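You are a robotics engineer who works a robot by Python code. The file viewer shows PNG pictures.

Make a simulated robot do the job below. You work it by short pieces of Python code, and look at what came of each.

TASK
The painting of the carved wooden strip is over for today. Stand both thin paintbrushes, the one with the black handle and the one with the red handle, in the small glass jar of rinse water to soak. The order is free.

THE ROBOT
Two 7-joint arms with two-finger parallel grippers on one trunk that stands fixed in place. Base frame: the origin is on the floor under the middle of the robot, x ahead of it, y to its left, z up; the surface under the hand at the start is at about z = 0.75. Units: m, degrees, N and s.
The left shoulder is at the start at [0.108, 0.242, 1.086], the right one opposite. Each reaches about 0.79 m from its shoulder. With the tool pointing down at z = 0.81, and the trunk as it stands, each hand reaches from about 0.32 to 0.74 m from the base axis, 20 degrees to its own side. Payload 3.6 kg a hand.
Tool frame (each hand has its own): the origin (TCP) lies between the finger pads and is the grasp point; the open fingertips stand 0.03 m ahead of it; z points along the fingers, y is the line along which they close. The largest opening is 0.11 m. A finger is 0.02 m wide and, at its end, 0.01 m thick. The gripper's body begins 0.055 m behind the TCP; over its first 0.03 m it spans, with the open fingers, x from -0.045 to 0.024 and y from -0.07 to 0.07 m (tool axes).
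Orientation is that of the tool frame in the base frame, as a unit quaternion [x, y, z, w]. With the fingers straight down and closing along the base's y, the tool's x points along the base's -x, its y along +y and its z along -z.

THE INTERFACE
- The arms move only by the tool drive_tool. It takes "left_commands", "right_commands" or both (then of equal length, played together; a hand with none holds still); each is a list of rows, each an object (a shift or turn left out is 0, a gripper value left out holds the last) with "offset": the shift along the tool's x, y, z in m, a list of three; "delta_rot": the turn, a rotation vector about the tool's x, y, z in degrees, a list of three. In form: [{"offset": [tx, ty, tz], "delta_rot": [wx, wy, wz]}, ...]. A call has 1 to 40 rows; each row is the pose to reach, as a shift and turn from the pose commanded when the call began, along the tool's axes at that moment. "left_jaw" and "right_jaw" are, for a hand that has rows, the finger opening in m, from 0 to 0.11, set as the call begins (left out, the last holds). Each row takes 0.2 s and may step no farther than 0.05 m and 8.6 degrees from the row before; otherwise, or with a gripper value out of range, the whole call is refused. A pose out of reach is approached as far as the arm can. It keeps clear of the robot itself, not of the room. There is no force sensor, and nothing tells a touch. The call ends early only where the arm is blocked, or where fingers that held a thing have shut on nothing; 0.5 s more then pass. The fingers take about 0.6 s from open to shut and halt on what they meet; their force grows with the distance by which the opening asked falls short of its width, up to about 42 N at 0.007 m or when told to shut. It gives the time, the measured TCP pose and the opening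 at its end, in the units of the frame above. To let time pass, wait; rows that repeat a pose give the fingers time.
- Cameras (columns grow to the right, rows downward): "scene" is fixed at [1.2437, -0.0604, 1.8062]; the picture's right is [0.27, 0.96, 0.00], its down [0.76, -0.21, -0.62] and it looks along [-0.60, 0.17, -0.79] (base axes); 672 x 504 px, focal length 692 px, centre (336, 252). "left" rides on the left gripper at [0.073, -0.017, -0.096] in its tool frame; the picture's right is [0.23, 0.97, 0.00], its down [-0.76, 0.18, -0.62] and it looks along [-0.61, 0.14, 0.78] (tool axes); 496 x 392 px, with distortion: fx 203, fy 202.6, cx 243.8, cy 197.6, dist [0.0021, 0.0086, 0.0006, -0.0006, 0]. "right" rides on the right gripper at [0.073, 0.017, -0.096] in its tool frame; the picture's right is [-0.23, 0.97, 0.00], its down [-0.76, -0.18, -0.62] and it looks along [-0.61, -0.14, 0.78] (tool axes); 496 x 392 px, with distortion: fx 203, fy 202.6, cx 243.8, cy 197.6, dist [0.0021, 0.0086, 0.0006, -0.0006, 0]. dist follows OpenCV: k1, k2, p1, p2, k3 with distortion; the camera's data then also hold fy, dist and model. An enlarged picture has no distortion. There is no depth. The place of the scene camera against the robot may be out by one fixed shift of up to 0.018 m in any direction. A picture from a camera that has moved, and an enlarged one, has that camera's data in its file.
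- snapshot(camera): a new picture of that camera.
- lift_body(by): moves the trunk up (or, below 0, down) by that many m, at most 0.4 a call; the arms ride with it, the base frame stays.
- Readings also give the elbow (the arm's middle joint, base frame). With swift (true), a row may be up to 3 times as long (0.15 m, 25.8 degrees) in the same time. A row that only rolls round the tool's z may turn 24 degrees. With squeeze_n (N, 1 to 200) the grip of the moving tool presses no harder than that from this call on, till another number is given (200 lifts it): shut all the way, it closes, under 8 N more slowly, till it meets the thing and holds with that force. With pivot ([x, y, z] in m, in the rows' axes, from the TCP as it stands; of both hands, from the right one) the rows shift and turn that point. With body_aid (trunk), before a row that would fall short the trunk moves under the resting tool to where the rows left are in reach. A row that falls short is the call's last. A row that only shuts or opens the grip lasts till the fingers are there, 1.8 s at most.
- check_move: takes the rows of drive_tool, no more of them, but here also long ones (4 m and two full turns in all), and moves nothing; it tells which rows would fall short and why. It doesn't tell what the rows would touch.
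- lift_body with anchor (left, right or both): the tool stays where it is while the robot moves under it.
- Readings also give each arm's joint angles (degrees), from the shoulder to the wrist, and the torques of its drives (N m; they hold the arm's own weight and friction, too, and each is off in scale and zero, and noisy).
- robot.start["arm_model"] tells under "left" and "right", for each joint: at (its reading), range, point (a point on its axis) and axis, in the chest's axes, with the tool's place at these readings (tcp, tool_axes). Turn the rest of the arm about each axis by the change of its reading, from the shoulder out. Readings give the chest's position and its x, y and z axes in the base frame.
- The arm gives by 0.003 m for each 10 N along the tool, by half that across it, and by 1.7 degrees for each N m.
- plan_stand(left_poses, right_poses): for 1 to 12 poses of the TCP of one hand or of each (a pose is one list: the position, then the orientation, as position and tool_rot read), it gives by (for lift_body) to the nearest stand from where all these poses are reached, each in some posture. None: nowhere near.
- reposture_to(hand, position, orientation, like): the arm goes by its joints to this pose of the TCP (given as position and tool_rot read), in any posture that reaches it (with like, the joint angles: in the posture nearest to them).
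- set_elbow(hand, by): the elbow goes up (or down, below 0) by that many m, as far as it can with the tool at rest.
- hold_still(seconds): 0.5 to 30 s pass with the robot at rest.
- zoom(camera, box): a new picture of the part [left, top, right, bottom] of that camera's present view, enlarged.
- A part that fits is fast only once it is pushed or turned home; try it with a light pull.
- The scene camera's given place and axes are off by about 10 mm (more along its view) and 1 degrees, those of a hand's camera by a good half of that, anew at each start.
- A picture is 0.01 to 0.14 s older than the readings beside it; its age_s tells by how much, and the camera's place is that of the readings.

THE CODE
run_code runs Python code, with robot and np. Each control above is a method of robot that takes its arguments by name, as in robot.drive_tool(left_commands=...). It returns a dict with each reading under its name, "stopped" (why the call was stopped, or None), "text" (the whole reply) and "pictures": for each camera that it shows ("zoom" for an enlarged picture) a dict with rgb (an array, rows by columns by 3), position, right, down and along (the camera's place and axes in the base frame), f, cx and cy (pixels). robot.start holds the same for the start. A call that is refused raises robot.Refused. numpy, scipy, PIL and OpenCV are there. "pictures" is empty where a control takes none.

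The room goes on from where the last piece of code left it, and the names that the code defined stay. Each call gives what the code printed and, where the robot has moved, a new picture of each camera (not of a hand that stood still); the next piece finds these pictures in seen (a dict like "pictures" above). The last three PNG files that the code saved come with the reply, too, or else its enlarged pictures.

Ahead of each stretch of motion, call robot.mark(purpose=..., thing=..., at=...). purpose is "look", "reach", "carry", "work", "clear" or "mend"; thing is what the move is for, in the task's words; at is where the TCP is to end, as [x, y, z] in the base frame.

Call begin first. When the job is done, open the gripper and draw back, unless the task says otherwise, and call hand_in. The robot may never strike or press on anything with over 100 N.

Request:
begin()

```text
The code runs in /workdir/runs/start0.
time_s: 0.0
left_position: [0.4682, 0.3219, 1.088]
left_tool_rot: [0.003, 1.0, 0.0, 0.0]
left_grip_width: 0.1099
left_joint angles: [138.0, 60.4, -97.1, 103.8, 163.8, -137.2, 97.3]
left_joint torques: [11.79, -3.91, 5.7, -1.24, 0.06, 0.05, -0.16]
left_elbow: [0.2606, 0.4986, 1.1819]
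right_position: [0.4677, -0.0902, 1.117]
right_tool_rot: [0.003, 1.0, 0.0, -0.001]
right_grip_width: 0.1101
right_joint angles: [138.9, 25.5, -93.9, 95.4, -99.3, 121.2, -150.1]
right_joint torques: [14.49, 0.0, 6.21, -3.19, 0.11, -0.03, -0.01]
right_elbow: [0.3495, -0.3484, 1.2528]
trunk travel left (down, up): [-0.204, 0.559]
chest position: [0.0896, 0.0004, 1.0907]
chest axes: [[0.9689, 0.0, -0.2476], [0.0, 1.0, -0.0001], [0.2476, 0.0001, 0.9689]]
at 0 s; pictures: scene, right, left
```

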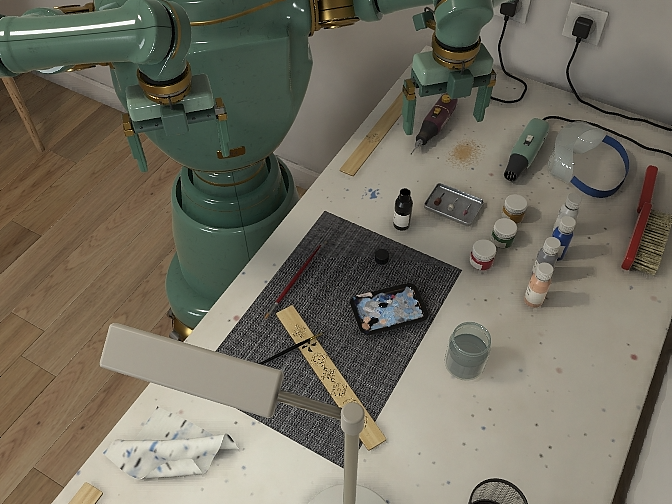

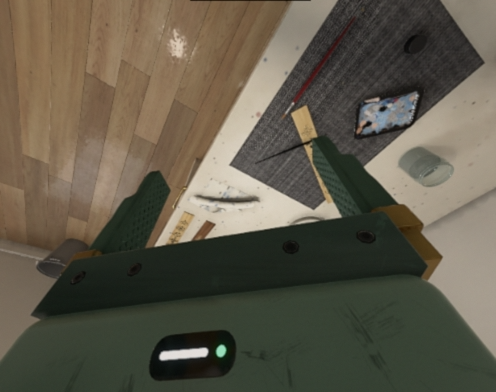

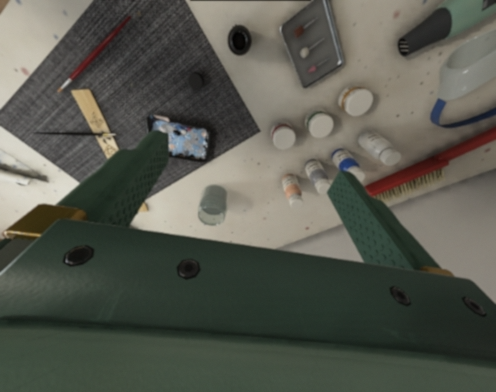

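```python
from PIL import Image
import json
print(robot.start.keys())
print(robot.start['arm_model'])
for k,p in robot.start['pictures'].items():
    print(k,{a:b for a,b in p.items() if a!='rgb'})
Z={}
for n,b in dict(br=[230,225,350,385],jar=[420,305,520,395],lamp=[80,290,420,504]).items():
    r=robot.zoom(camera='scene',box=b)
    Z[n]=r['pictures']['zoom']
    print(r['text'],{a:b for a,b in Z[n].items() if a!='rgb'},Z[n]['rgb'].shape)
    Image.fromarray(Z[n]['rgb']).save(n+'.png')
```

```text
dict_keys(['stopped', 'text', 'time_s', 'left_position', 'left_tool_rot', 'left_grip_width', 'left_joint angles', 'left_joint torques', 'left_elbow', 'right_position', 'right_tool_rot', 'right_grip_width', 'right_joint angles', 'right_joint torques', 'right_elbow', 'trunk travel left (down, up)', 'chest position', 'chest axes', 'pictures', 'arm_model'])
{'left': {'at': [137.96, 60.38, -97.06, 103.78, 163.77, -137.16, 97.28], 'range': [[-66.0, 170.0], [-23.0, 147.0], [-147.0, 147.0], [2.0, 144.0], [-164.0, 164.0], [-164.0, 164.0], [-172.0, 172.0]], 'point': [[0.0193, 0.1736, 0.0002], [0.0193, 0.2416, 0.0002], [0.0502, 0.323, 0.0345], [0.1419, 0.4985, 0.1311], [0.2085, 0.4567, 0.1873], [0.3203, 0.3229, 0.2765], [0.3339, 0.3229, 0.2232]], 'axis': [[0.0, -1.0, -0.0001], [-0.7431, -0.0001, 0.6691], [-0.3306, -0.8693, -0.3673], [0.666, 0.0609, -0.7435], [-0.5706, 0.6835, -0.4552], [-0.9554, 0.1152, 0.2719], [-0.2478, 0.0, 0.9688]], 'slides': [False, False, False, False, False, False, False], 'tcp': [0.3674, 0.3229, 0.0924], 'tool_axes': [[-0.9688, 0.0065, -0.2478], [0.0062, 1.0, 0.0016], [0.2478, 0.0, -0.9688]]}, 'right': {'at': [138.93, 25.47, -93.95, 95.38, -99.35, 121.21, -150.08], 'range': [[-66.0, 170.0], [-23.0, 147.0], [-147.0, 147.0], [2.0, 144.0], [-164.0, 164.0], [-164.0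, 164.0], [-172.0, 172.0]], 'point': [[0.0193, -0.1738, 0.0001], [0.0193, -0.2418, 0.0001], [0.0747, -0.2821, 0.0638], [0.2139, -0.3498, 0.2207], [0.2575, -0.2734, 0.2609], [0.3117, -0.0899, 0.3027], [0.3253, -0.0899, 0.2494]], 'axis': [[0.0, -1.0, -0.0001], [0.7543, 0.0001, -0.6565], [0.5927, -0.4301, 0.6809], [-0.7331, 0.0621, 0.6773], [0.2765, 0.937, 0.2134], [-0.2895, 0.7537, -0.5901], [0.2473, 0.0001, -0.9689]], 'slides': [False, False, False, False, False, False, False], 'tcp': [0.3587, -0.0899, 0.1186], 'tool_axes': [[-0.9689, 0.0073, -0.2473], [0.0071, 1.0, 0.0018], [0.2473, 0.0001, -0.9689]]}}
scene {'position': array([ 1.2437, -0.0604,  1.8062]), 'right': array([0.2721, 0.9623, 0.    ]), 'down': array([ 0.7559, -0.2137, -0.6188]), 'along': array([-0.5955,  0.1683, -0.7855]), 'f': 692.4, 'cx': 336.0, 'cy': 252.0, 'age_s': 0.067}
right {'position': array([ 0.3952, -0.0715,  1.2114]), 'right': array([ 0.2349,  0.9721, -0.0019]), 'down': array([ 0.7605, -0.1825,  0.6232]), 'along': array([ 0.6054, -0.1478, -0.7821]), 'f': 203.0, 'cx': 243.8, 'cy': 197.6, 'fy': 202.6, 'dist': array([ 0.0021,  0.0086,  0.0006, -0.0006,  0.    ]), 'model': 'radial', 'age_s': 0.036}
left {'position': array([0.3975, 0.3066, 1.185 ]), 'right': array([-2.205e-01,  9.754e-01,  2.000e-04]), 'down': array([0.7635, 0.1725, 0.6224]), 'along': array([ 0.607 ,  0.1373, -0.7827]), 'f': 203.0, 'cx': 243.8, 'cy': 197.6, 'fy': 202.6, 'dist': array([ 0.0021,  0.0086,  0.0006, -0.0006,  0.    ]), 'model': 'radial', 'age_s': 0.024}
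3.15 times; it has an f, cx and cy of its own {'position': array([ 1.2437, -0.0604,  1.8062]), 'right': array([0.2721, 0.9623, 0.    ]), 'down': array([ 0.7559, -0.2137, -0.6188]), 'along': array([-0.5955,  0.1683, -0.7855]), 'f': 2180.9, 'cx': 480.9, 'cy': 85.1, 'age_s': 0.067} (504, 672, 3)
5.60 times; it has an f, cx and cy of its own {'position': array([ 1.2437, -0.0604,  1.8062]), 'right': array([0.2721, 0.9623, 0.    ]), 'down': array([ 0.7559, -0.2137, -0.6188]), 'along': array([-0.5955,  0.1683, -0.7855]), 'f': 3877.2, 'cx': -414.4, 'cy': -296.8, 'age_s': 0.067} (504, 672, 3)
1.98 times; it has an f, cx and cy of its own {'position': array([ 1.2437, -0.0604,  1.8062]), 'right': array([0.2721, 0.9623, 0.    ]), 'down': array([ 0.7559, -0.2137, -0.6188]), 'along': array([-0.5955,  0.1683, -0.7855]), 'f': 1368.4, 'cx': 506.0, 'cy': 5.9, 'age_s': 0.067} (504, 672, 3)
at 0 s; pictures: br.png, jar.png, lamp.png
```

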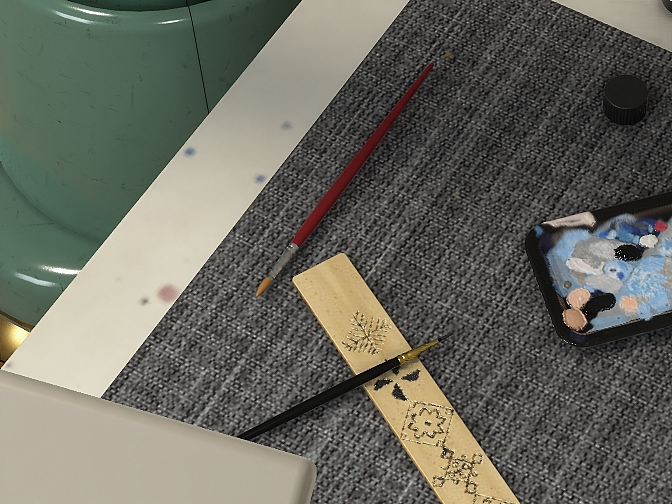

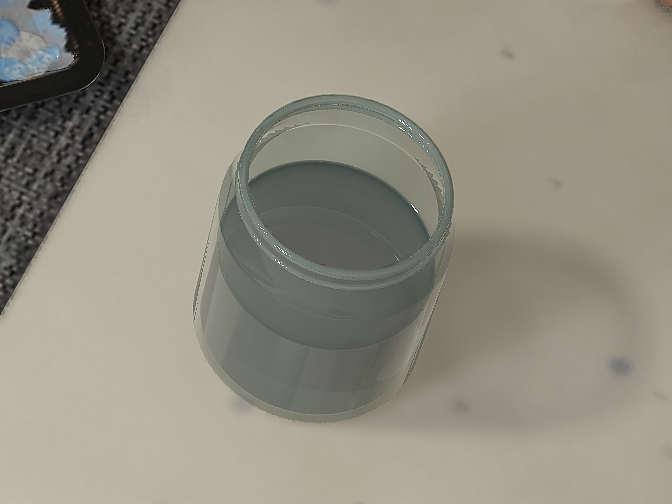

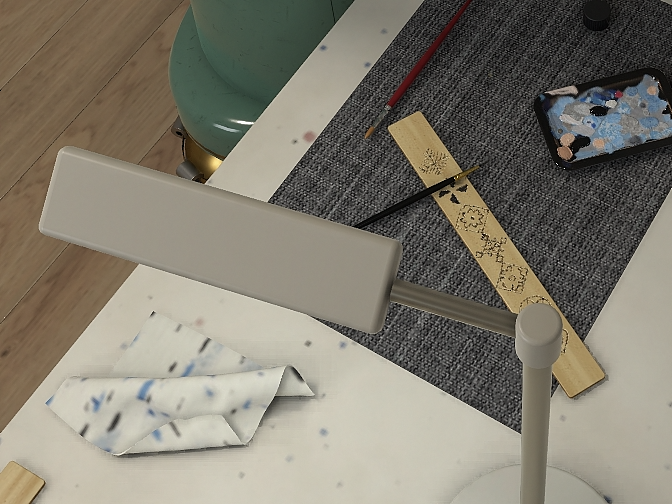

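```python
for n,(c,b) in dict(rb=('right',[230,0,400,180]),lb=('left',[0,0,170,160]),rj=('right',[270,120,490,260])).items():
    r=robot.zoom(camera=c,box=b)
    Z[n]=r['pictures']['zoom']
    print(r['text'],{a:b for a,b in Z[n].items() if a!='rgb'},Z[n]['rgb'].shape)
    Image.fromarray(Z[n]['rgb']).save(n+'.png')
```

```text
2.17 times; it has an f, cx and cy of its own {'position': array([ 0.3952, -0.0715,  1.2114]), 'right': array([ 0.2349,  0.9721, -0.0019]), 'down': array([ 0.7605, -0.1825,  0.6232]), 'along': array([ 0.6054, -0.1478, -0.7821]), 'f': 441.1, 'cx': 93.8, 'cy': 426.0, 'age_s': 0.036} (388, 496, 3)
2.44 times; it has an f, cx and cy of its own {'position': array([0.3975, 0.3066, 1.185 ]), 'right': array([-2.205e-01,  9.754e-01,  2.000e-04]), 'down': array([0.7635, 0.1725, 0.6224]), 'along': array([ 0.607 ,  0.1373, -0.7827]), 'f': 495.8, 'cx': 612.3, 'cy': 478.3, 'age_s': 0.024} (388, 496, 3)
2.30 times; it has an f, cx and cy of its own {'position': array([ 0.3952, -0.0715,  1.2114]), 'right': array([ 0.2349,  0.9721, -0.0019]), 'down': array([ 0.7605, -0.1825,  0.6232]), 'along': array([ 0.6054, -0.1478, -0.7821]), 'f': 467.0, 'cx': -60.4, 'cy': 211.4, 'age_s': 0.036} (388, 496, 3)
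at 0 s; pictures: rb.png, lb.png, rj.png
```

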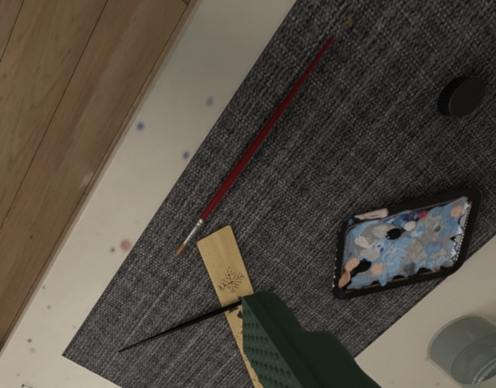

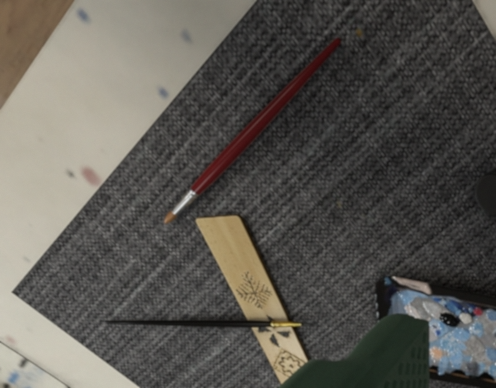

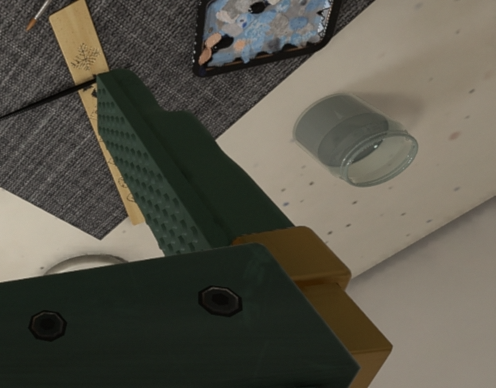

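```python
import cv2
from scipy.spatial.transform import Rotation as R
np.set_printoptions(precision=4,suppress=True,linewidth=160)
S0=robot.start['pictures']
def ray(p,u,v):
    if 'dist' in p and p.get('dist') is not None:
        K=np.array([[p['f'],0,p['cx']],[0,p['fy'],p['cy']],[0,0,1]])
        x,y=cv2.undistortPoints(np.array([[[u,v]]],float),K,np.array(p['dist']))[0,0]
    else:
        x=(u-p['cx'])/p['f'];y=(v-p['cy'])/p['f']
    d=np.array(p['along'])+x*np.array(p['right'])+y*np.array(p['down'])
    return np.array(p['position']),d/np.linalg.norm(d)
def onz(p,u,v,z):
    o,d=ray(p,u,v);return o+d*(z-o[2])/d[2]
def tri(*obs):
    A=np.zeros((3,3));b=np.zeros(3);rs=[ray(*o) for o in obs]
    for o,d in rs:
        M=np.eye(3)-np.outer(d,d);A+=M;b+=M@o
    X=np.linalg.solve(A,b)
    return X,[round(float(np.linalg.norm(np.cross(X-o,d))),4) for o,d in rs]
def proj(p,X):
    v=np.array(X)-p['position'];z=v@p['along']
    return np.array([p['cx']+p['f']*(v@p['right'])/z,p['cy']+p.get('fy',p['f'])*(v@p['down'])/z])
pts={'red tip':[('br',257,296),('rb',177,256),('lb',165,222)],
'red end':[('br',432,65),('rb',334,37),('lb',340,39)],
'red ferr':[('br',295,245),('rb',201,220),('lb',194,191)],
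'blk tip':[('br',439,341),('lb',302,325)],
'blk end':[('rb',119,351),('lb',106,322)],
'blk ferr':[('br',401,359),('lb',271,324)],
'strip c1':[('br',292,277),('rb',197,241),('lb',195,218)],
'strip c2':[('br',344,252),('rb',229,225),('lb',239,215)],
'pinkdot':[('br',168,293),('rb',125,245),('lb',90,176)],
'bluedot':[('br',260,178),('rb',186,155),('lb',163,92)],
'bluedot2':[('br',190,152),('rb',140,127),('lb',55,16)],
}
for k,o in pts.items():
    print(k,tri(*[(Z[a],u,v) for a,u,v in o]))
    print('    ',[onz(Z[a],u,v,.753) for a,u,v in o])
    h=[(Z[a],u,v) for a,u,v in o if a!='br']
    if len(h)>1: print('   hands',tri(*h))
print('jar rim',tri((Z['jar'],345,186),(Z['rj'],381,160)))
for z in (.81,.82,.83,.84):print(onz(Z['jar'],345,186,z),onz(Z['rj'],381,160,z))
print(onz(Z['jar'],308,315,.75))
for n,(c,b) in dict(lj=('left',[170,165,260,240]),lamp2=('scene',[270,380,440,504]),lall=('right',[150,170,400,280])).items():
    r=robot.zoom(camera=c,box=b)
    Z[n]=r['pictures']['zoom']
    Image.fromarray(Z[n]['rgb']).save(n+'.png')
```

```text
red tip (array([ 0.557 , -0.0132,  0.7545]), [0.0137, 0.0111, 0.0035])
     [array([0.558 , 0.0005, 0.753 ]), array([ 0.5551, -0.024 ,  0.753 ]), array([ 0.5583, -0.0187,  0.753 ])]
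   hands (array([ 0.559 , -0.0233,  0.7465]), [0.0016, 0.0016])
red end (array([0.4161, 0.129 , 0.7443]), [0.0129, 0.0097, 0.0044])
     [array([0.4218, 0.1404, 0.753 ]), array([0.4167, 0.1151, 0.753 ]), array([0.4142, 0.1281, 0.753 ])]
   hands (array([0.4162, 0.1215, 0.7372]), [0.0013, 0.0013])
red ferr (array([0.5288, 0.0145, 0.7535]), [0.0146, 0.012, 0.0036])
     [array([0.5297, 0.0291, 0.753 ]), array([0.5264, 0.0027, 0.753 ]), array([0.53  , 0.0098, 0.753 ])]
   hands (array([0.5307, 0.0042, 0.7443]), [0.0018, 0.0018])
blk tip (array([0.6189, 0.0859, 0.7656]), [0.0061, 0.0061])
     [array([0.6153, 0.0927, 0.753 ]), array([0.6229, 0.0734, 0.753 ])]
blk end (array([ 0.6589, -0.1037,  0.743 ]), [0.0048, 0.0048])
     [array([ 0.6478, -0.1031,  0.753 ]), array([ 0.6585, -0.0963,  0.753 ])]
   hands (array([ 0.6589, -0.1037,  0.743 ]), [0.0048, 0.0048])
blk ferr (array([0.6239, 0.0617, 0.7665]), [0.0074, 0.0074])
     [array([0.6208, 0.0692, 0.753 ]), array([0.6281, 0.0466, 0.753 ])]
strip c1 (array([0.5487, 0.0087, 0.7518]), [0.014, 0.0116, 0.0037])
     [array([0.5509, 0.0225, 0.753 ]), array([ 0.5451, -0.0029,  0.753 ]), array([0.55  , 0.0052, 0.753 ])]
   hands (array([ 0.5509, -0.0013,  0.7431]), [0.0024, 0.0024])
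strip c2 (array([0.5402, 0.0414, 0.7501]), [0.0142, 0.0118, 0.0033])
     [array([0.5422, 0.0554, 0.753 ]), array([0.5374, 0.0288, 0.753 ]), array([0.5401, 0.0394, 0.753 ])]
   hands (array([0.5428, 0.0317, 0.7402]), [0.0014, 0.0014])
pinkdot (array([ 0.5364, -0.062 ,  0.7494]), [0.0142, 0.0118, 0.0034])
     [array([ 0.5422, -0.0481,  0.753 ]), array([ 0.5321, -0.0733,  0.753 ]), array([ 0.5364, -0.0633,  0.753 ])]
   hands (array([ 0.538 , -0.0733,  0.7408]), [0.0022, 0.0022])
bluedot (array([0.4711, 0.0064, 0.747 ]), [0.0138, 0.0111, 0.0035])
     [array([0.4772, 0.0197, 0.753 ]), array([ 0.4689, -0.0056,  0.753 ]), array([0.4697, 0.0064, 0.753 ])]
   hands (array([ 0.4716, -0.0035,  0.7386]), [0.0005, 0.0005])
bluedot2 (array([ 0.4429, -0.0326,  0.7595]), [0.0174, 0.0108, 0.0081])
     [array([ 0.4469, -0.0167,  0.753 ]), array([ 0.4388, -0.0419,  0.753 ]), array([ 0.4428, -0.0483,  0.753 ])]
   hands (array([ 0.4401, -0.0423,  0.7601]), [0.002, 0.002])
jar rim (array([0.7378, 0.3059, 0.82  ]), [0.0112, 0.0112])
[0.7262 0.3209 0.81  ] [0.7454 0.301  0.81  ]
[0.7314 0.3171 0.82  ] [0.7367 0.2917 0.82  ]
[0.7366 0.3133 0.83  ] [0.7279 0.2824 0.83  ]
[0.7418 0.3094 0.84  ] [0.7192 0.2732 0.84  ]
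[0.7348 0.315  0.75  ]
at 0 s; pictures: lj.png, lamp2.png, lall.png
```

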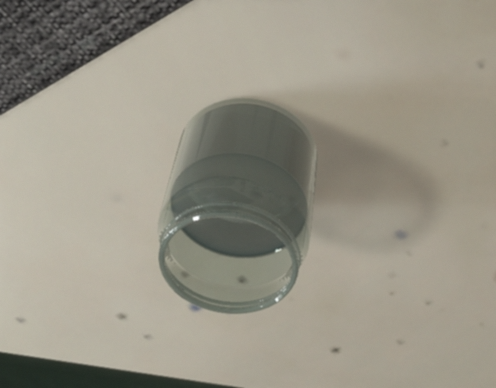

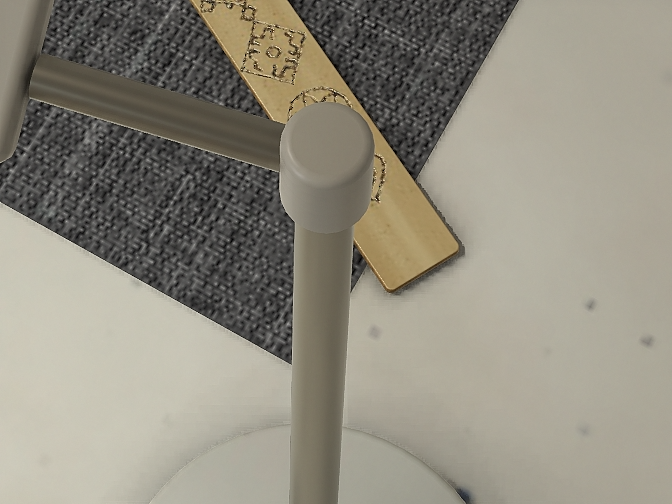

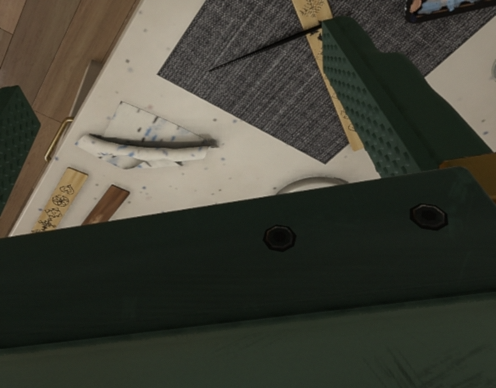

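```python
def zm(n,c,b,save=True):
    r=robot.zoom(camera=c,box=[int(round(x)) for x in b]); Z[n]=r['pictures']['zoom']
    if save: Image.fromarray(Z[n]['rgb']).save(n+'.png')
    return Z[n]
zm('gr','scene',[110,65,250,180]);zm('gl','scene',[380,40,510,140]);zm('lf','left',[90,100,420,290])
st=robot.start
for h,n in(('right','gr'),('left','gl')):
    P=np.array(st[h+'_position']);Rt=R.from_quat(st[h+'_tool_rot'])
    print(P,st[h+'_tool_rot'])
    for s in(-1,1):
        print(h,s,proj(Z[n],P+Rt.apply([0,s*.055,.03])),proj(Z[n],P+Rt.apply([0,s*.065,.03])), proj(Z['lf'],P+Rt.apply([0,s*.055,.03])) if h=='left' else '')
    p=S0[h];print(Rt.inv().apply(p['position']-P),Rt.inv().apply([p['right'],p['down'],p['along']]))
```

```text
[ 0.4677 -0.0902  1.117 ] [0.003, 1.0, 0.0, -0.001]
right -1 [142.4569 448.9288] [112.1073 454.6007] 
right 1 [469.902  387.7347] [499.1    382.2781] 
[ 0.0728  0.0183 -0.0943] [[-0.2291  0.9735  0.0014]
 [-0.7603 -0.1779 -0.6247]
 [-0.6078 -0.1442  0.7809]]
[0.4682 0.3219 1.088 ] [0.003, 1.0, 0.0, 0.0]
left -1 [114.635  457.6243] [ 84.6342 463.3283] [109.2229 125.6163]
left 1 [438.8339 395.9847] [467.7885 390.4796] [337.5843 172.2296]
[ 0.0706 -0.0157 -0.097 ] [[ 0.2263  0.9741 -0.0002]
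 [-0.7625  0.1771 -0.6224]
 [-0.6062  0.1409  0.7827]]
at 0 s; pictures: gr.png, gl.png, lf.png
```

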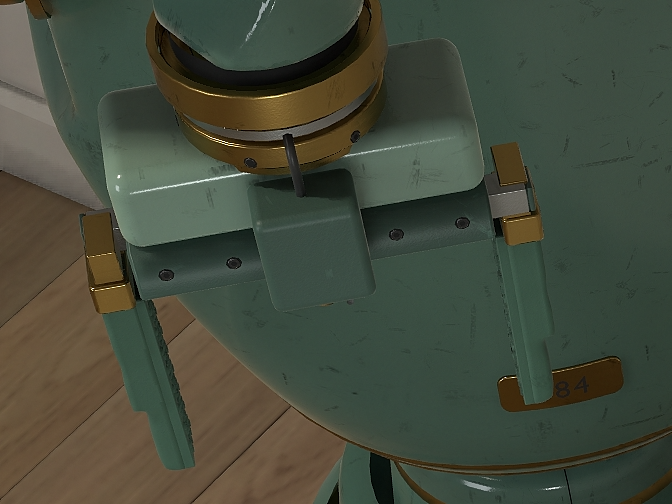

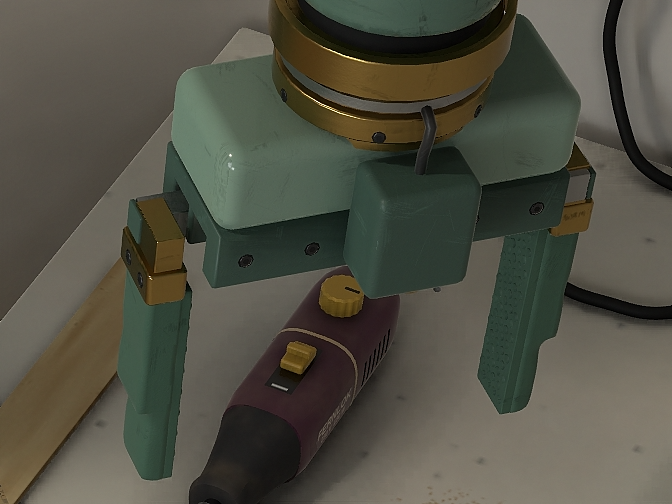

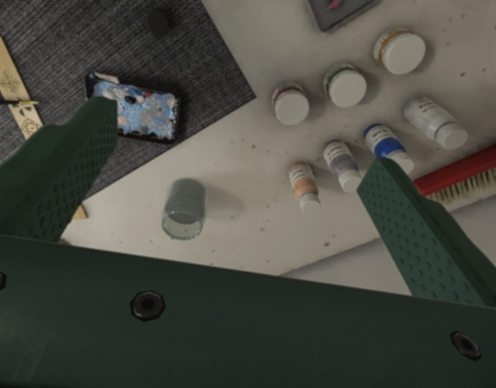

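```python
zm('lf1','left',[130,110,200,180],False);zm('lf2','left',[305,155,375,225],False)
zm('rf1','right',[125,155,195,225],False);zm('rf2','right',[285,120,355,190],False)
def show(names,fn,gain=1.0,gam=1.0,cols=2):
    ims=[(255*np.clip((Z[n]['rgb']/255.)**gam*gain,0,1)).astype(np.uint8) for n in names]
    rows=[np.hstack(ims[i:i+cols]) for i in range(0,len(ims),cols)]
    Image.fromarray(np.vstack(rows)).save(fn)
show(['lf1','lf2'],'a.png',1.3,.6);show(['rf1','rf2'],'b.png',1.3,.6)
print(Z['lf1']['rgb'].shape)
```

```text
(388, 496, 3)
at 0 s; pictures: a.png, b.png
```

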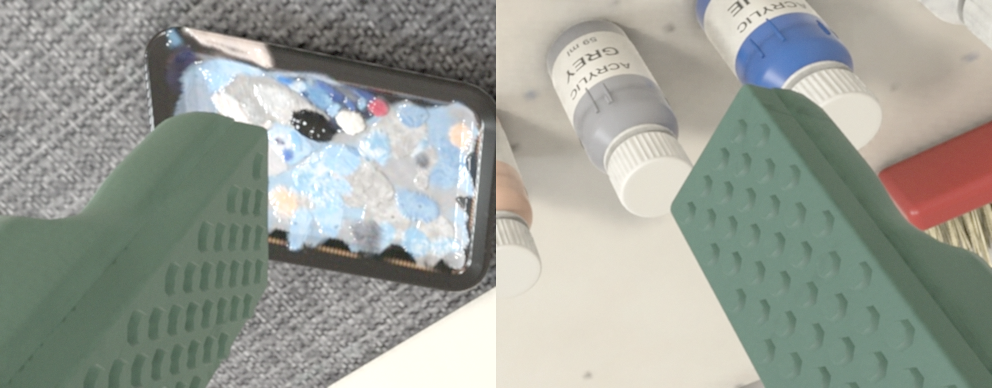

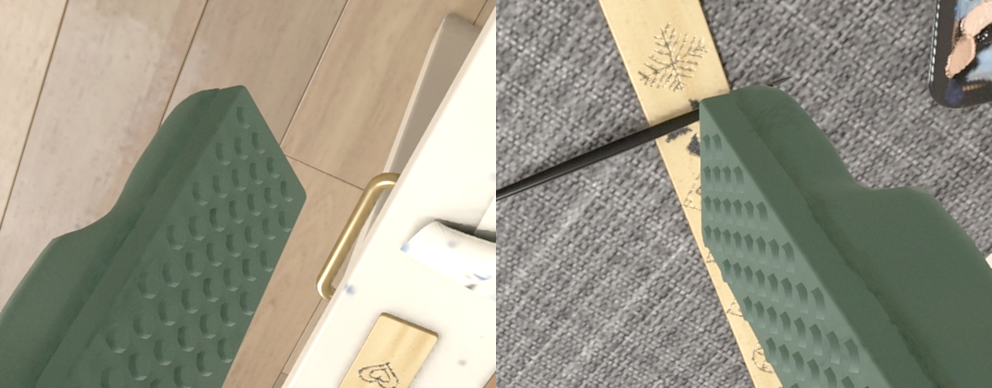

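```python
def projN(p,X):
    v=np.asarray(X)-p['position'];z=v@p['along']
    return np.stack([p['cx']+p['f']*(v@p['right'])/z,p['cy']+p['f']*(v@p['down'])/z],-1),z
def tiles(cam,boxes):
    return [robot.zoom(camera=cam,box=[int(x) for x in b])['pictures']['zoom'] for b in boxes]
def ortho(ts,xr,yr,z,res):
    xs=np.arange(xr[0],xr[1],res);ys=np.arange(yr[0],yr[1],res)
    X=np.stack(list(np.meshgrid(xs,ys,indexing='ij'))+[np.full((len(xs),len(ys)),z)],-1)
    out=np.zeros(X.shape,np.uint8)
    for p in ts:
        uv,d=projN(p,X);uv=uv-0.5;h,w=p['rgb'].shape[:2]
        m=(d>0)&(uv[...,0]>1)&(uv[...,0]<w-2)&(uv[...,1]>1)&(uv[...,1]<h-2)
        im=cv2.remap(p['rgb'],uv[...,0].astype(np.float32),uv[...,1].astype(np.float32),cv2.INTER_LINEAR)
        out[m]=im[m]
    return out
T0={}
T0['scene']=tiles('scene',[[u,v,u+160,v+120] for u in(150,295,440) for v in(150,255,360)])
T0['left']=tiles('left',[[u,v,u+124,v+98] for u in(0,105,210) for v in(0,80,160)])
T0['right']=tiles('right',[[u,v,u+124,v+98] for u in(180,276,372) for v in(0,75,150)])
XR=(.35,.9);YR=(-.2,.5);RES=.0008
O={k:ortho(T0[k],XR,YR,.752,RES) for k in T0}
for k in O:Image.fromarray(O[k]).save('o_'+k+'.png')
```

```text
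at 0 s; pictures: o_scene.png, o_left.png, o_right.png
```

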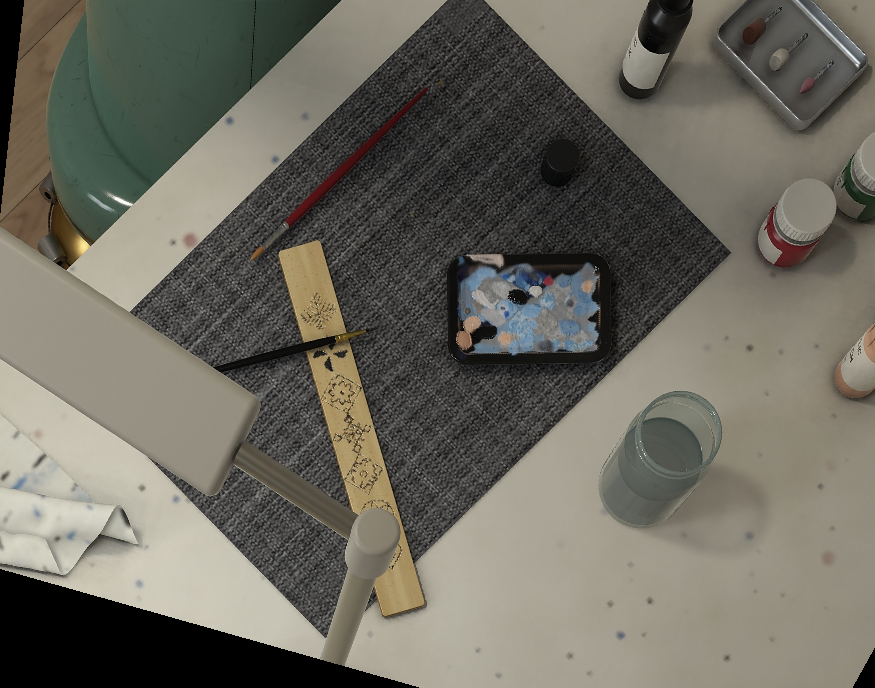

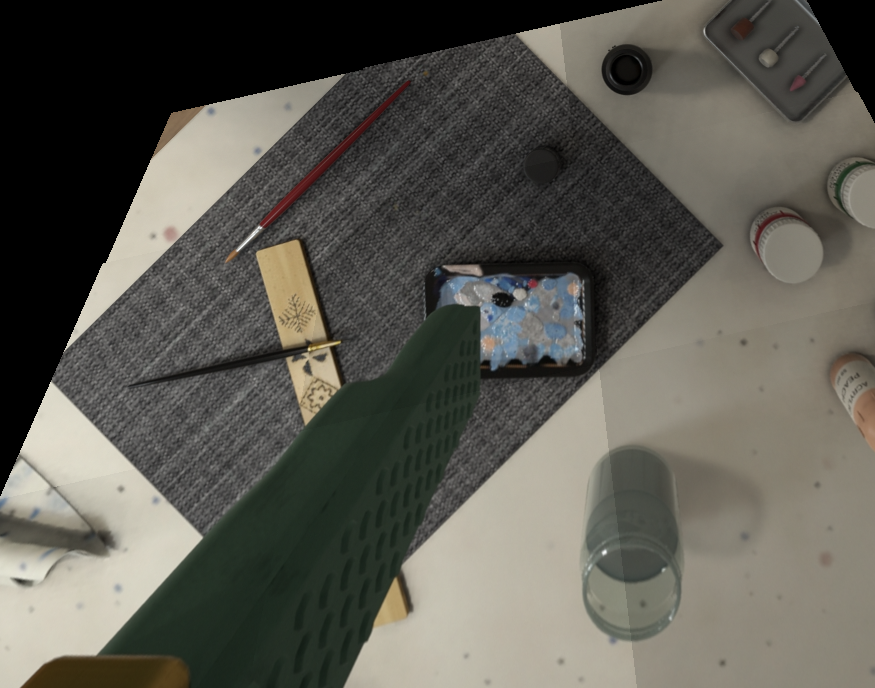

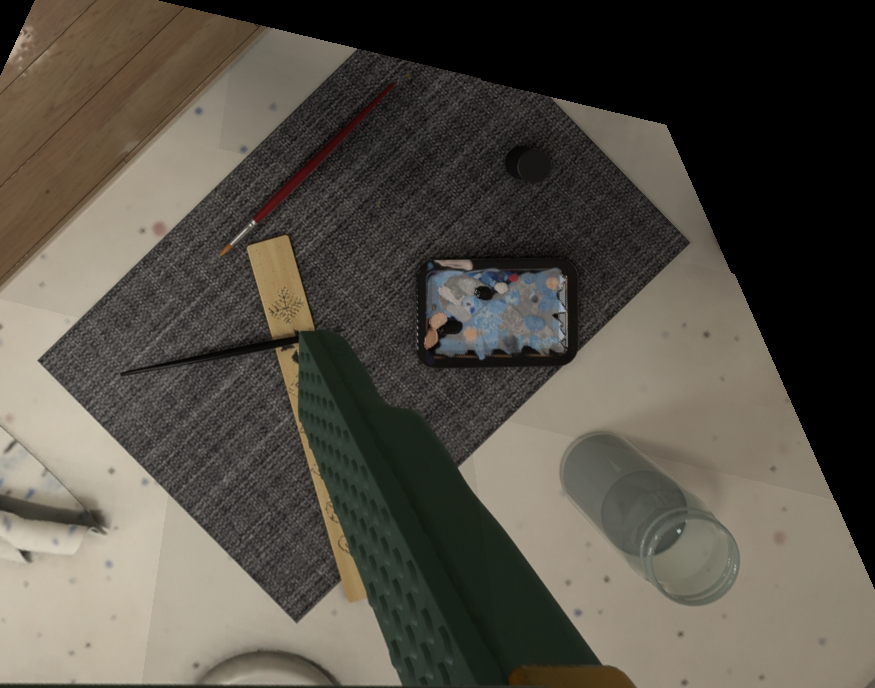

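```python
from scipy.optimize import least_squares
def o2w(c,r,xr=XR,yr=YR,res=RES,z=.752): return np.array([xr[0]+r*res,yr[0]+c*res,z])
man=[ # scene,left,right (table dots)
[(190,241),(170,234),(159,229)],[(230,121),(211,111),(199,111)],[(275,160),(257,151),(243,149)],
[(139,584),(118,592),(104,573)],[(620,635),(613,642),(578,612)],[(828,558),(826,559),(779,538)],[(726,657),(722,663),(681,632)],[(569,656),(559,662),(528,633)],[(730,252),(722,244),(690,242)]]
man=np.array(man,float)
def hp(im):
    g=cv2.cvtColor(im,cv2.COLOR_RGB2GRAY).astype(np.float32);return cv2.GaussianBlur(g,(0,0),.8)-cv2.GaussianBlur(g,(0,0),5)
G={k:hp(O[k]) for k in O}
def match(A,B,p,q,w=16,s=6):
    p=np.round(p).astype(int);q=np.round(q).astype(int)
    if min(p)<w or min(q)<w+s or q[0]+w+s>=B.shape[1] or q[1]+w+s>=B.shape[0] or p[0]+w>=A.shape[1] or p[1]+w>=A.shape[0]:return None
    a=A[p[1]-w:p[1]+w+1,p[0]-w:p[0]+w+1];b=B[q[1]-w-s:q[1]+w+s+1,q[0]-w-s:q[0]+w+s+1]
    if a.std()<1 or b.std()<1:return None
    c=cv2.matchTemplate(b,a,cv2.TM_CCOEFF_NORMED);j,i=np.unravel_index(c.argmax(),c.shape)
    if c.max()<.7 or i in(0,2*s) or j in(0,2*s):return None
    f=lambda a,b,c_:.5*(a-c_)/(a-2*b+c_)
    return q+np.array([i-s+f(*c[j,i-1:i+2]),j-s+f(*c[j-1:j+2,i])])
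mm={}
for i,k in((1,'left'),(2,'right')):
    H,_=cv2.findHomography(man[:,0],man[:,i]);L=[]
    for c in range(140,720,20):
        for r in range(30,620,20):
            pa=O['scene'][r-16:r+17,c-16:c+17].astype(float)
            if not(45<pa.mean()<85 and np.abs(pa[...,0]-pa[...,2]).max()<25):continue
            q=match(G['scene'],G[k],np.array([c,r]),cv2.perspectiveTransform(np.array([[[c,r]]],float),H)[0,0])
            if q is not None:L.append([(c,r),q])
    L=np.array(L,float);H,m=cv2.findHomography(L[:,0],L[:,1],cv2.RANSAC,.6);mm[k]=L[m.ravel()>0];print(k,len(L),len(mm[k]))
def corr(p,e):
    B=np.array([p['right'],p['down'],p['along']]).T
    B2=B@R.from_rotvec(e[3:6]).as_matrix()
    q=dict(p);q.update(position=p['position']+B@e[:3],right=B2[:,0],down=B2[:,1],along=B2[:,2]);return q
def onzN(p,uv,z):
    d=p['along']+((uv[:,0]-p['cx'])/p['f'])[:,None]*p['right']+((uv[:,1]-p['cy'])/p['f'])[:,None]*p['down']
    return p['position']+d*((z-p['position'][2])/d[:,2])[:,None]
C0={k:T0[k][0] for k in T0}
def uvs(k,cr):return projN(C0[k],np.array([o2w(*x) for x in cr]))[0]
MU={k:(uvs('scene',mm[k][:,0]),uvs(k,mm[k][:,1])) for k in mm}
DU={k:(uvs('scene',man[:,0]),uvs(k,man[:,i])) for i,k in((1,'left'),(2,'right'))}
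fo=[('left','lf1','left',1,-1,267,127),('left','lf1','left',-1,-1,267,288),('left','lf2','left',1,1,249,84),('left','lf2','left',-1,1,175,206),
('right','rf1','right',1,-1,245,85),('right','rf1','right',-1,-1,307,196),('right','rf2','right',1,1,203,99),('right','rf2','right',-1,1,207,240),
('scene','gl','left',1,1,478,375),('scene','gl','left',-1,1,500,414),('scene','gl','left',-1,-1,172,476),('scene','gr','right',-1,-1,195,466),('scene','gr','right',-1,1,524,404)]
def res0(x,verb=False):
    E=dict(scene=x[:6],left=x[6:12],right=x[12:18]);zm_,zt,hw,tz=x[18:22];r=[]
    for c,n,h,sx,sy,u,v in fo:
        X=np.array(st[h+'_position'])+R.from_quat(st[h+'_tool_rot']).apply([sx*hw,sy*.055,tz])
        d=(proj(corr(Z[n],E[c]),X)-[u,v]);r+=list(d/2.5)
        if verb:print(n,d)
    for k in MU:
        for U,z,s in((MU,zm_,.0005),(DU,zt,.0008)):
            d=(onzN(corr(C0['scene'],E['scene']),U[k][0],z)-onzN(corr(C0[k],E[k]),U[k][1],z))[:,:2];r+=list(d.ravel()/s)
            if verb:print(k,d.std(0))
    r+=list(x[:6]/[.012,.012,.016,.012,.012,.012])+list(x[6:12]/[.004,.004,.007,.007,.007,.007])+list(x[12:18]/[.004,.004,.007,.007,.007,.007])
    r+=[(hw-.01)/.001,(tz-.03)/.002,(zm_-zt-.002)/.002]
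    return np.array(r)
x0=np.r_[np.zeros(18),.752,.75,.01,.03]
so=least_squares(res0,x0,x_scale=.01);xb=so.x;res0(xb,True)
print(xb[:18].reshape(3,6),xb[18:]);print(np.sqrt(np.diag(np.linalg.inv(so.jac.T@so.jac))))
E=dict(scene=xb[:6],left=xb[6:12],right=xb[12:18])
```

```text
left 139 135
right 149 148
lf1 [ 3.1572 -0.7937]
lf1 [ 2.2191 -2.7945]
lf2 [-1.3489 -1.3779]
lf2 [-3.1456  2.6435]
rf1 [-1.9683  0.5748]
rf1 [0.25   2.1844]
rf2 [1.5826 2.0599]
rf2 [-0.5125 -0.5503]
gl [-2.2632  0.5304]
gl [-1.5371 -0.0356]
gl [ 1.7735 -0.8198]
gr [ 0.5056 -3.2804]
gr [-1.59   -1.8897]
left [0.0001 0.0001]
left [0.0011 0.0004]
right [0.0002 0.0001]
right [0.0022 0.0012]
[[-0.0107 -0.0002 -0.0044 -0.0017 -0.0041 -0.0036]
 [-0.0083 -0.0005  0.0121  0.0074 -0.0008 -0.0006]
 [ 0.0034  0.0022 -0.0042 -0.0088  0.0129 -0.0004]] [0.7514 0.7509 0.0096 0.0298]
[0.0014 0.0014 0.0016 0.0006 0.0011 0.0008 0.0002 0.0011 0.0014 0.0008 0.0009 0.0008 0.0002 0.0011 0.0014 0.0007 0.0008 0.0008 0.0018 0.0018 0.0001 0.0017]
at 0 s; pictures: none, as the robot has not moved
```

```python
cam_of=dict(br='scene',jar='scene',lamp='scene',lamp2='scene',rb='right',rj='right',lall='right',lb='left',lj='left',rf2='right')
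CZ=lambda n:corr(Z[n],E[cam_of[n]])
for k,o in pts.items():
    print(k,tri(*[(CZ(a),u,v) for a,u,v in o]))
# jar rim (outer edge) fit
rim={'jar':[(237,175),(335,95),(454,195),(355,279),(268,115),(420,127),(427,256),(272,247)],
     'lj':[(159,255),(232,313),(299,268),(222,207),(180,297),(282,298)]}
def rr(x):
    return np.concatenate([[np.linalg.norm(onz(CZ(n),u,v,x[2])[:2]-x[:2])-x[3] for u,v in L] for n,L in rim.items()])
s=least_squares(rr,[.73,.3,.83,.03]);print('rim',s.x,s.fun)
zm('sb','scene',[245,320,340,385]);zm('sr','scene',[250,240,345,322]);cam_of.update(sb='scene',sr='scene')
XR2=(.38,.72);YR2=(-.14,.16)
O2=[ortho([corr(p,E[k]) for p in T0[k]],XR2,YR2,.7514,.0006) for k in T0]
Image.fromarray((255*(np.hstack(O2)/255.)**.7).astype(np.uint8)).save('o2.png')
```

```text
red tip (array([ 0.5597, -0.0157,  0.7572]), [0.0002, 0.0008, 0.0008])
red end (array([0.42  , 0.1244, 0.7532]), [0.0005, 0.0005, 0.0004])
red ferr (array([0.5314, 0.0119, 0.7571]), [0.0007, 0.0007, 0.0])
blk tip (array([0.6189, 0.076 , 0.7613]), [0.0, 0.0])
blk end (array([ 0.6578, -0.0944,  0.7524]), [0.0004, 0.0004])
blk ferr (array([0.624 , 0.0517, 0.7617]), [0.0011, 0.0011])
strip c1 (array([0.5512, 0.0062, 0.7552]), [0.0001, 0.0003, 0.0002])
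strip c2 (array([0.5425, 0.0387, 0.7548]), [0.0005, 0.0009, 0.0005])
pinkdot (array([ 0.5398, -0.0647,  0.7505]), [0.0004, 0.0004, 0.0001])
bluedot (array([0.4744, 0.0034, 0.7505]), [0.0002, 0.0003, 0.0002])
bluedot2 (array([ 0.4466, -0.0359,  0.7611]), [0.0049, 0.0036, 0.0044])
rim [0.7359 0.2978 0.8335 0.0315] [-0.0002 -0.0004  0.0001 -0.0003 -0.0003  0.0001 -0.     -0.0002 -0.0006  0.0003 -0.0002  0.0011  0.001  -0.0003]
at 0 s; pictures: sb.png, sr.png, o2.png
```

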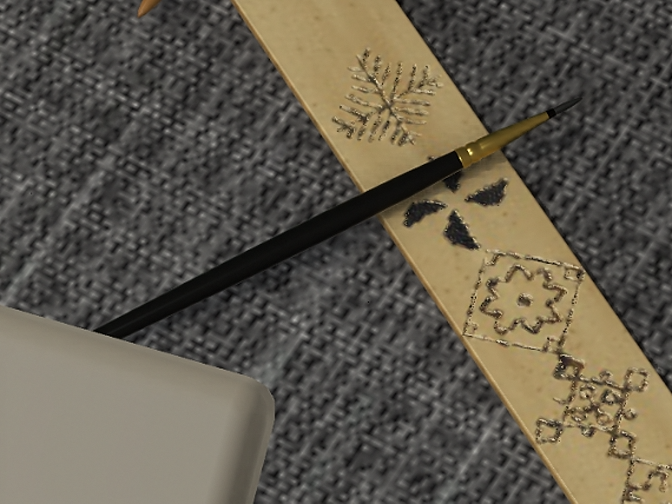

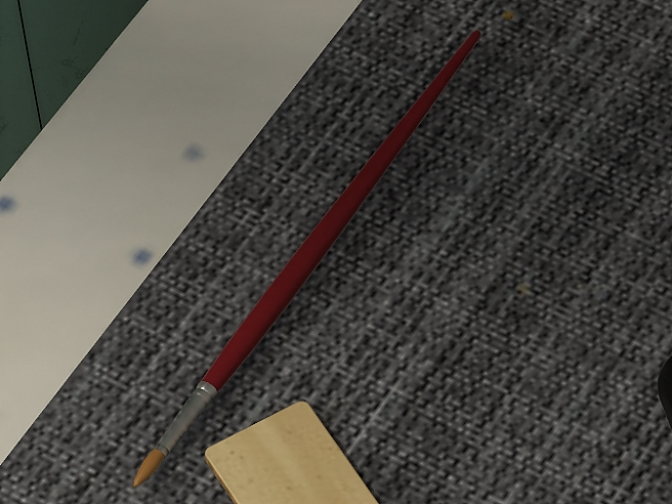

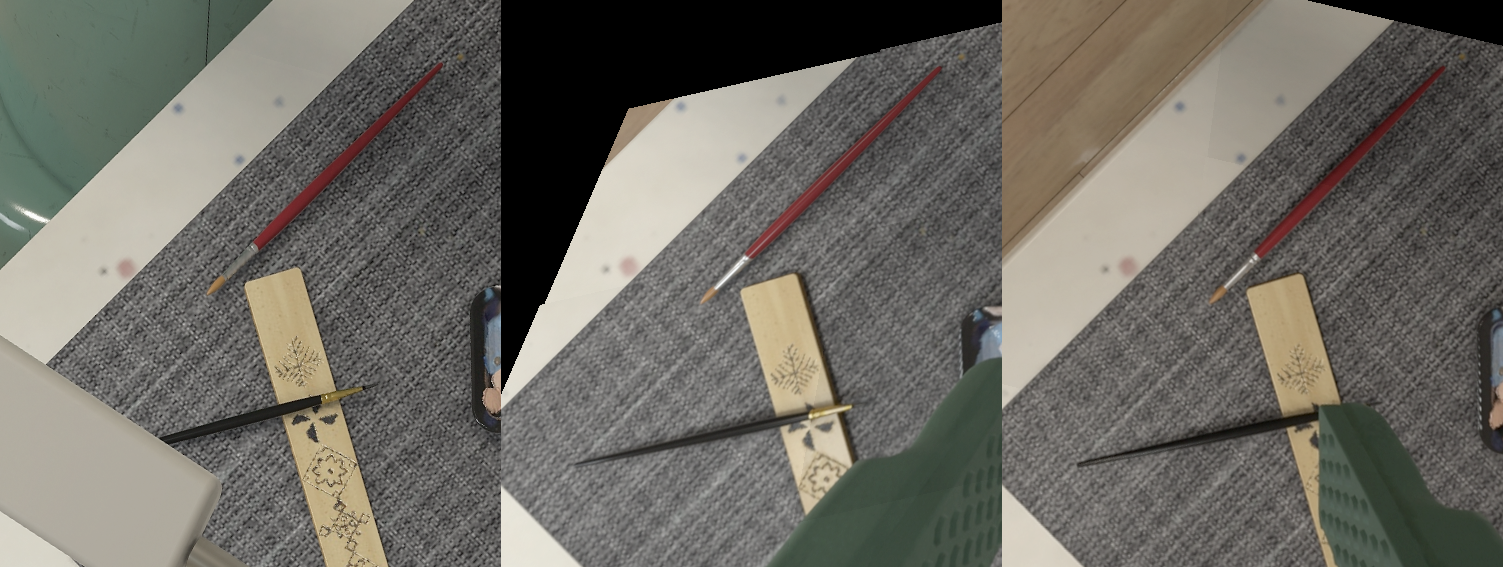

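```python
ZM=.7514;JAR=np.array([.736,.298]);ZR=.8335
rt=np.array([.5597,-.0157,.757]);re=np.array([.42,.1244,.7532])
bt=onz(CZ('sb'),581,100,.762);be=np.array([.6578,-.0944,.7526]);print(bt,np.linalg.norm(bt-be),np.linalg.norm(rt-re))
un=lambda v:np.array(v,float)/np.linalg.norm(v)
def frame(x,z):
    z=un(z);x=un(np.array(x)-z*(np.array(x)@z));return R.from_matrix(np.array([x,np.cross(z,x),z]).T)
def grasp(t,e,s,sign=-1):
    d=un(t-e);p=t-d*s;return np.array([p[0],p[1],ZM+.0305]),frame(sign*d,[0,0,-1])
def place(az,lean,s,sign=-1):
    h=np.array([np.cos(np.radians(az)),np.sin(np.radians(az)),0]);l=np.radians(lean)
    up=h*np.sin(l)+np.array([0,0,np.cos(l)]);z=h*np.cos(l)-np.array([0,0,np.sin(l)])
    tip=np.r_[JAR,.76]-h*.04*np.tan(l)
    return tip+up*s-z*.027,frame(-sign*up,z)
pl=lambda P:[float(x) for x in np.r_[P[0],P[1].as_quat()]]
def ps(**k):
    try:return robot.plan_stand(**{a:[pl(p) for p in b] for a,b in k.items()})['text']
    except Exception as e:return str(e)
print('L red',ps(left_poses=[grasp(rt,re,.135)]))
print('L blk',ps(left_poses=[grasp(bt,be,.125)]))
print('L blk+',ps(left_poses=[grasp(bt,be,.125,1)]))
print('R blk',ps(right_poses=[grasp(bt,be,.125)]))
for az in(-45,-20,0,20,45,70):print('L',az,ps(left_poses=[place(az,28,.13)]))
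for az,l in((40,0),(40,28)):print('R',az,l,ps(right_poses=[place(az,l,.13)]))
# lamp
sc=corr(S0['scene'],E['scene'])
print(onz(CZ('lamp2'),320,424,.77),onz(CZ('lamp2'),150,503,.77),onz(CZ('lamp2'),468,503,.77),onz(CZ('lamp2'),220,445,.77))
for z in(1.1,1.15,1.2):print(z,onz(CZ('lamp2'),328,143,z),[onz(CZ('lamp'),u,v,z-.01) for u,v in((62,147),(38,230),(402,240),(378,333))])
```

```text
[0.617  0.0846 0.762 ] 0.18388386343236998 0.19788516872166037
L red by: 0.0
L blk by: -0.1
L blk+ by: -0.1
R blk by: -0.2
L -45 by: -0.2
L -20 by: -0.1
L 0 by: -0.1
L 20 by: -0.1
L 45 by: -0.1
L 70 by: -0.2
R 40 0 by: -0.2
R 40 28 by: None
[0.8917 0.0483 0.77  ] [ 0.9033 -0.0216  0.77  ] [0.9352 0.0935 0.77  ] [0.8892 0.0094 0.77  ]
1.1 [0.9281 0.0345 1.1   ] [array([ 0.7319, -0.2157,  1.09  ]), array([ 0.787 , -0.2337,  1.09  ]), array([ 0.8512, -0.0272,  1.09  ]), array([ 0.9049, -0.0533,  1.09  ])]
1.15 [0.9503 0.0271 1.15  ] [array([ 0.7674, -0.2057,  1.14  ]), array([ 0.8187, -0.2224,  1.14  ]), array([ 0.8784, -0.0303,  1.14  ]), array([ 0.9284, -0.0545,  1.14  ])]
1.2 [0.9725 0.0196 1.2   ] [array([ 0.803 , -0.1957,  1.19  ]), array([ 0.8504, -0.2112,  1.19  ]), array([ 0.9057, -0.0334,  1.19  ]), array([ 0.9519, -0.0558,  1.19  ])]
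at 0 s; pictures: scene
```

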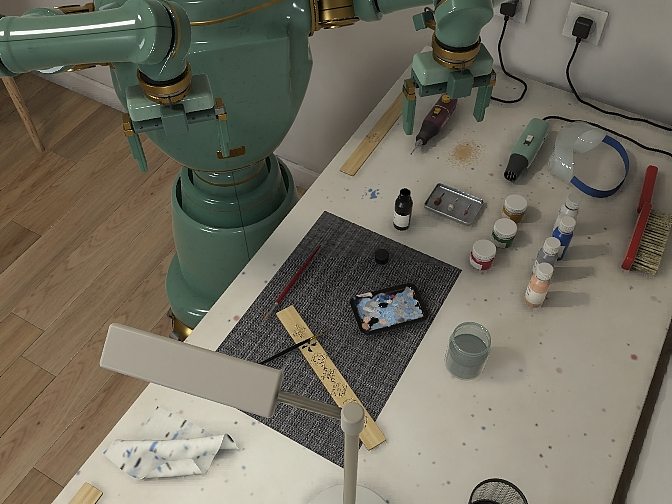

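```python
AM=st['arm_model']
def fk(h,q,cp,ca,allp=False):
    m=AM[h];Rm=np.eye(3);t=np.zeros(3);P=[]
    for i in range(7):
        p=np.array(m['point'][i]);P.append(Rm@p+t)
        Ri=R.from_rotvec(un(m['axis'][i])*np.radians(q[i]-m['at'][i])).as_matrix()
        t=t+Rm@(p-Ri@p);Rm=Rm@Ri
    C=np.array(ca).T
    pos=np.array(cp)+C@(Rm@np.array(m['tcp'])+t);rot=R.from_matrix(C@Rm@np.array(m['tool_axes']).T)
    return (pos,rot,[np.array(cp)+C@p for p in P]) if allp else (pos,rot)
for h in('left','right'):
    a=fk(h,st[h+'_joint angles'],st['chest position'],st['chest axes'],True);print(a[0],a[1].as_quat(),a[2][1],a[2][3],a[2][5])
for z in(.8,1.0,1.2):
    print(z,[(round(x,2),ps(left_poses=[(np.array([x,.242,z]),frame([0,0,1],[1,0,0]))])[4:]) for x in np.arange(.78,1.1,.02)])
```

```text
[0.4683 0.3235 1.0892] [0.0032 1.     0.0002 0.    ] [0.1083 0.242  1.0861] [0.2594 0.499  1.1826] [0.4683 0.3234 1.2793]
[ 0.4663 -0.0894  1.1168] [ 0.0032  1.      0.0005 -0.0006] [ 0.1083 -0.2414  1.086 ] [ 0.3515 -0.3495  1.2515] [ 0.4665 -0.0896  1.3069]
0.8 [(np.float64(0.78), '-0.1'), (np.float64(0.8), '-0.2'), (np.float64(0.82), '-0.2'), (np.float64(0.84), '-0.2'), (np.float64(0.86), '-0.2'), (np.float64(0.88), '-0.2'), (np.float64(0.9), '-0.2'), (np.float64(0.92), '-0.2'), (np.float64(0.94), '-0.2'), (np.float64(0.96), 'None'), (np.float64(0.98), 'None'), (np.float64(1.0), 'None'), (np.float64(1.02), 'None'), (np.float64(1.04), 'None'), (np.float64(1.06), 'None'), (np.float64(1.08), 'None'), (np.float64(1.1), 'None')]
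1.0 [(np.float64(0.78), '-0.1'), (np.float64(0.8), '-0.1'), (np.float64(0.82), '-0.1'), (np.float64(0.84), '-0.2'), (np.float64(0.86), '-0.2'), (np.float64(0.88), '-0.2'), (np.float64(0.9), '-0.2'), (np.float64(0.92), '-0.2'), (np.float64(0.94), '-0.2'), (np.float64(0.96), 'None'), (np.float64(0.98), 'None'), (np.float64(1.0), 'None'), (np.float64(1.02), 'None'), (np.float64(1.04), 'None'), (np.float64(1.06), 'None'), (np.float64(1.08), 'None'), (np.float64(1.1), 'None')]
1.2 [(np.float64(0.78), '-0.1'), (np.float64(0.8), '-0.1'), (np.float64(0.82), '-0.1'), (np.float64(0.84), '-0.1'), (np.float64(0.86), '-0.1'), (np.float64(0.88), 'None'), (np.float64(0.9), 'None'), (np.float64(0.92), 'None'), (np.float64(0.94), 'None'), (np.float64(0.96), 'None'), (np.float64(0.98), 'None'), (np.float64(1.0), 'None'), (np.float64(1.02), 'None'), (np.float64(1.04), 'None'), (np.float64(1.06), 'None'), (np.float64(1.08), 'None'), (np.float64(1.1), 'None')]
at 0 s; pictures: scene
```

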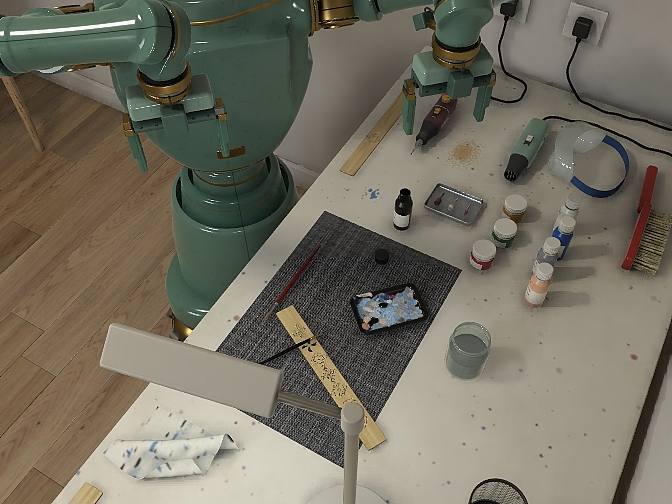

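```python
cur={h:(np.array(st[h+'_position']),R.from_quat(st[h+'_tool_rot'])) for h in('left','right')}
def rows(h,poses):
    p0,r0=cur[h]
    return [dict(offset=[float(x) for x in r0.inv().apply(p-p0)],delta_rot=[float(x) for x in (r0.inv()*r).as_rotvec(degrees=True)]) for p,r in poses]
def cm(**k):
    try:return robot.check_move(**{h+'_commands':rows(h,P) for h,P in k.items()})['text']
    except Exception as e:return 'REF '+str(e)
upz=lambda P,d:(P[0]+[0,0,d],P[1])
gR=grasp(rt,re,.135);gB=grasp(bt,be,.125);gB2=grasp(bt,be,.125,1)
print('L red',cm(left=[upz(gR,.06),gR,upz(gR,.1),upz(place(0,28,.135),.1),place(0,28,.135)]))
print('L blk',cm(left=[upz(gB,.06),gB,upz(gB,.1),upz(place(0,28,.135),.1),place(0,28,.135)]))
print('L blk2',cm(left=[upz(gB2,.06),gB2,upz(gB2,.1)]))
print('R blk',cm(right=[upz(gB,.06),gB,upz(gB,.1)]))
print('R blk2',cm(right=[upz(gB2,.06),gB2,upz(gB2,.1)]))
print('R red',cm(right=[upz(gR,.06),gR,upz(gR,.1)]))
print('L far',cm(left=[(np.array([x,.242,1.0]),frame([0,0,1],[1,0,0])) for x in np.arange(.7,.95,.03)]))
print(gR[1].as_matrix(),place(0,28,.135)[1].as_matrix())
```

```text
L red every row is in reach
L blk left hand would fall short: row 1, 2, 3, 4, 5 (row 1: joint 2 at its end (1 is at the shoulder); short by 0.004 m and 1.0 degrees; another posture of the arm reaches the last pose; with body_aid the robot looks for a place from which the rows are in reach)
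L blk2 left hand would fall short: row 1, 2, 3 (row 1: joint 2 at its end (1 is at the shoulder); short by 0.004 m and 0.0 degrees; another posture of the arm reaches the last pose; with body_aid the robot looks for a place from which the rows are in reach)
R blk right hand would fall short: row 1, 2, 3 (row 1: joint 7 at its end (1 is at the shoulder); short by 0.248 m and 78.0 degrees; another posture of the arm reaches the last pose; with body_aid the robot looks for a place from which the rows are in reach)
R blk2 every row is in reach
R red every row is in reach
L far left hand would fall short: row 8, 9 (row 8: the arm is stretched; short by 0.015 m and 0.0 degrees; the last pose is in reach with the trunk moved by -0.1 m; with body_aid the robot looks for a place from which the rows are in reach)
[[-0.7061  0.7081  0.    ]
 [ 0.7081  0.7061  0.    ]
 [ 0.      0.     -1.    ]] [[ 0.4695  0.      0.8829]
 [ 0.     -1.      0.    ]
 [ 0.8829  0.     -0.4695]]
at 0 s; pictures: scene
```

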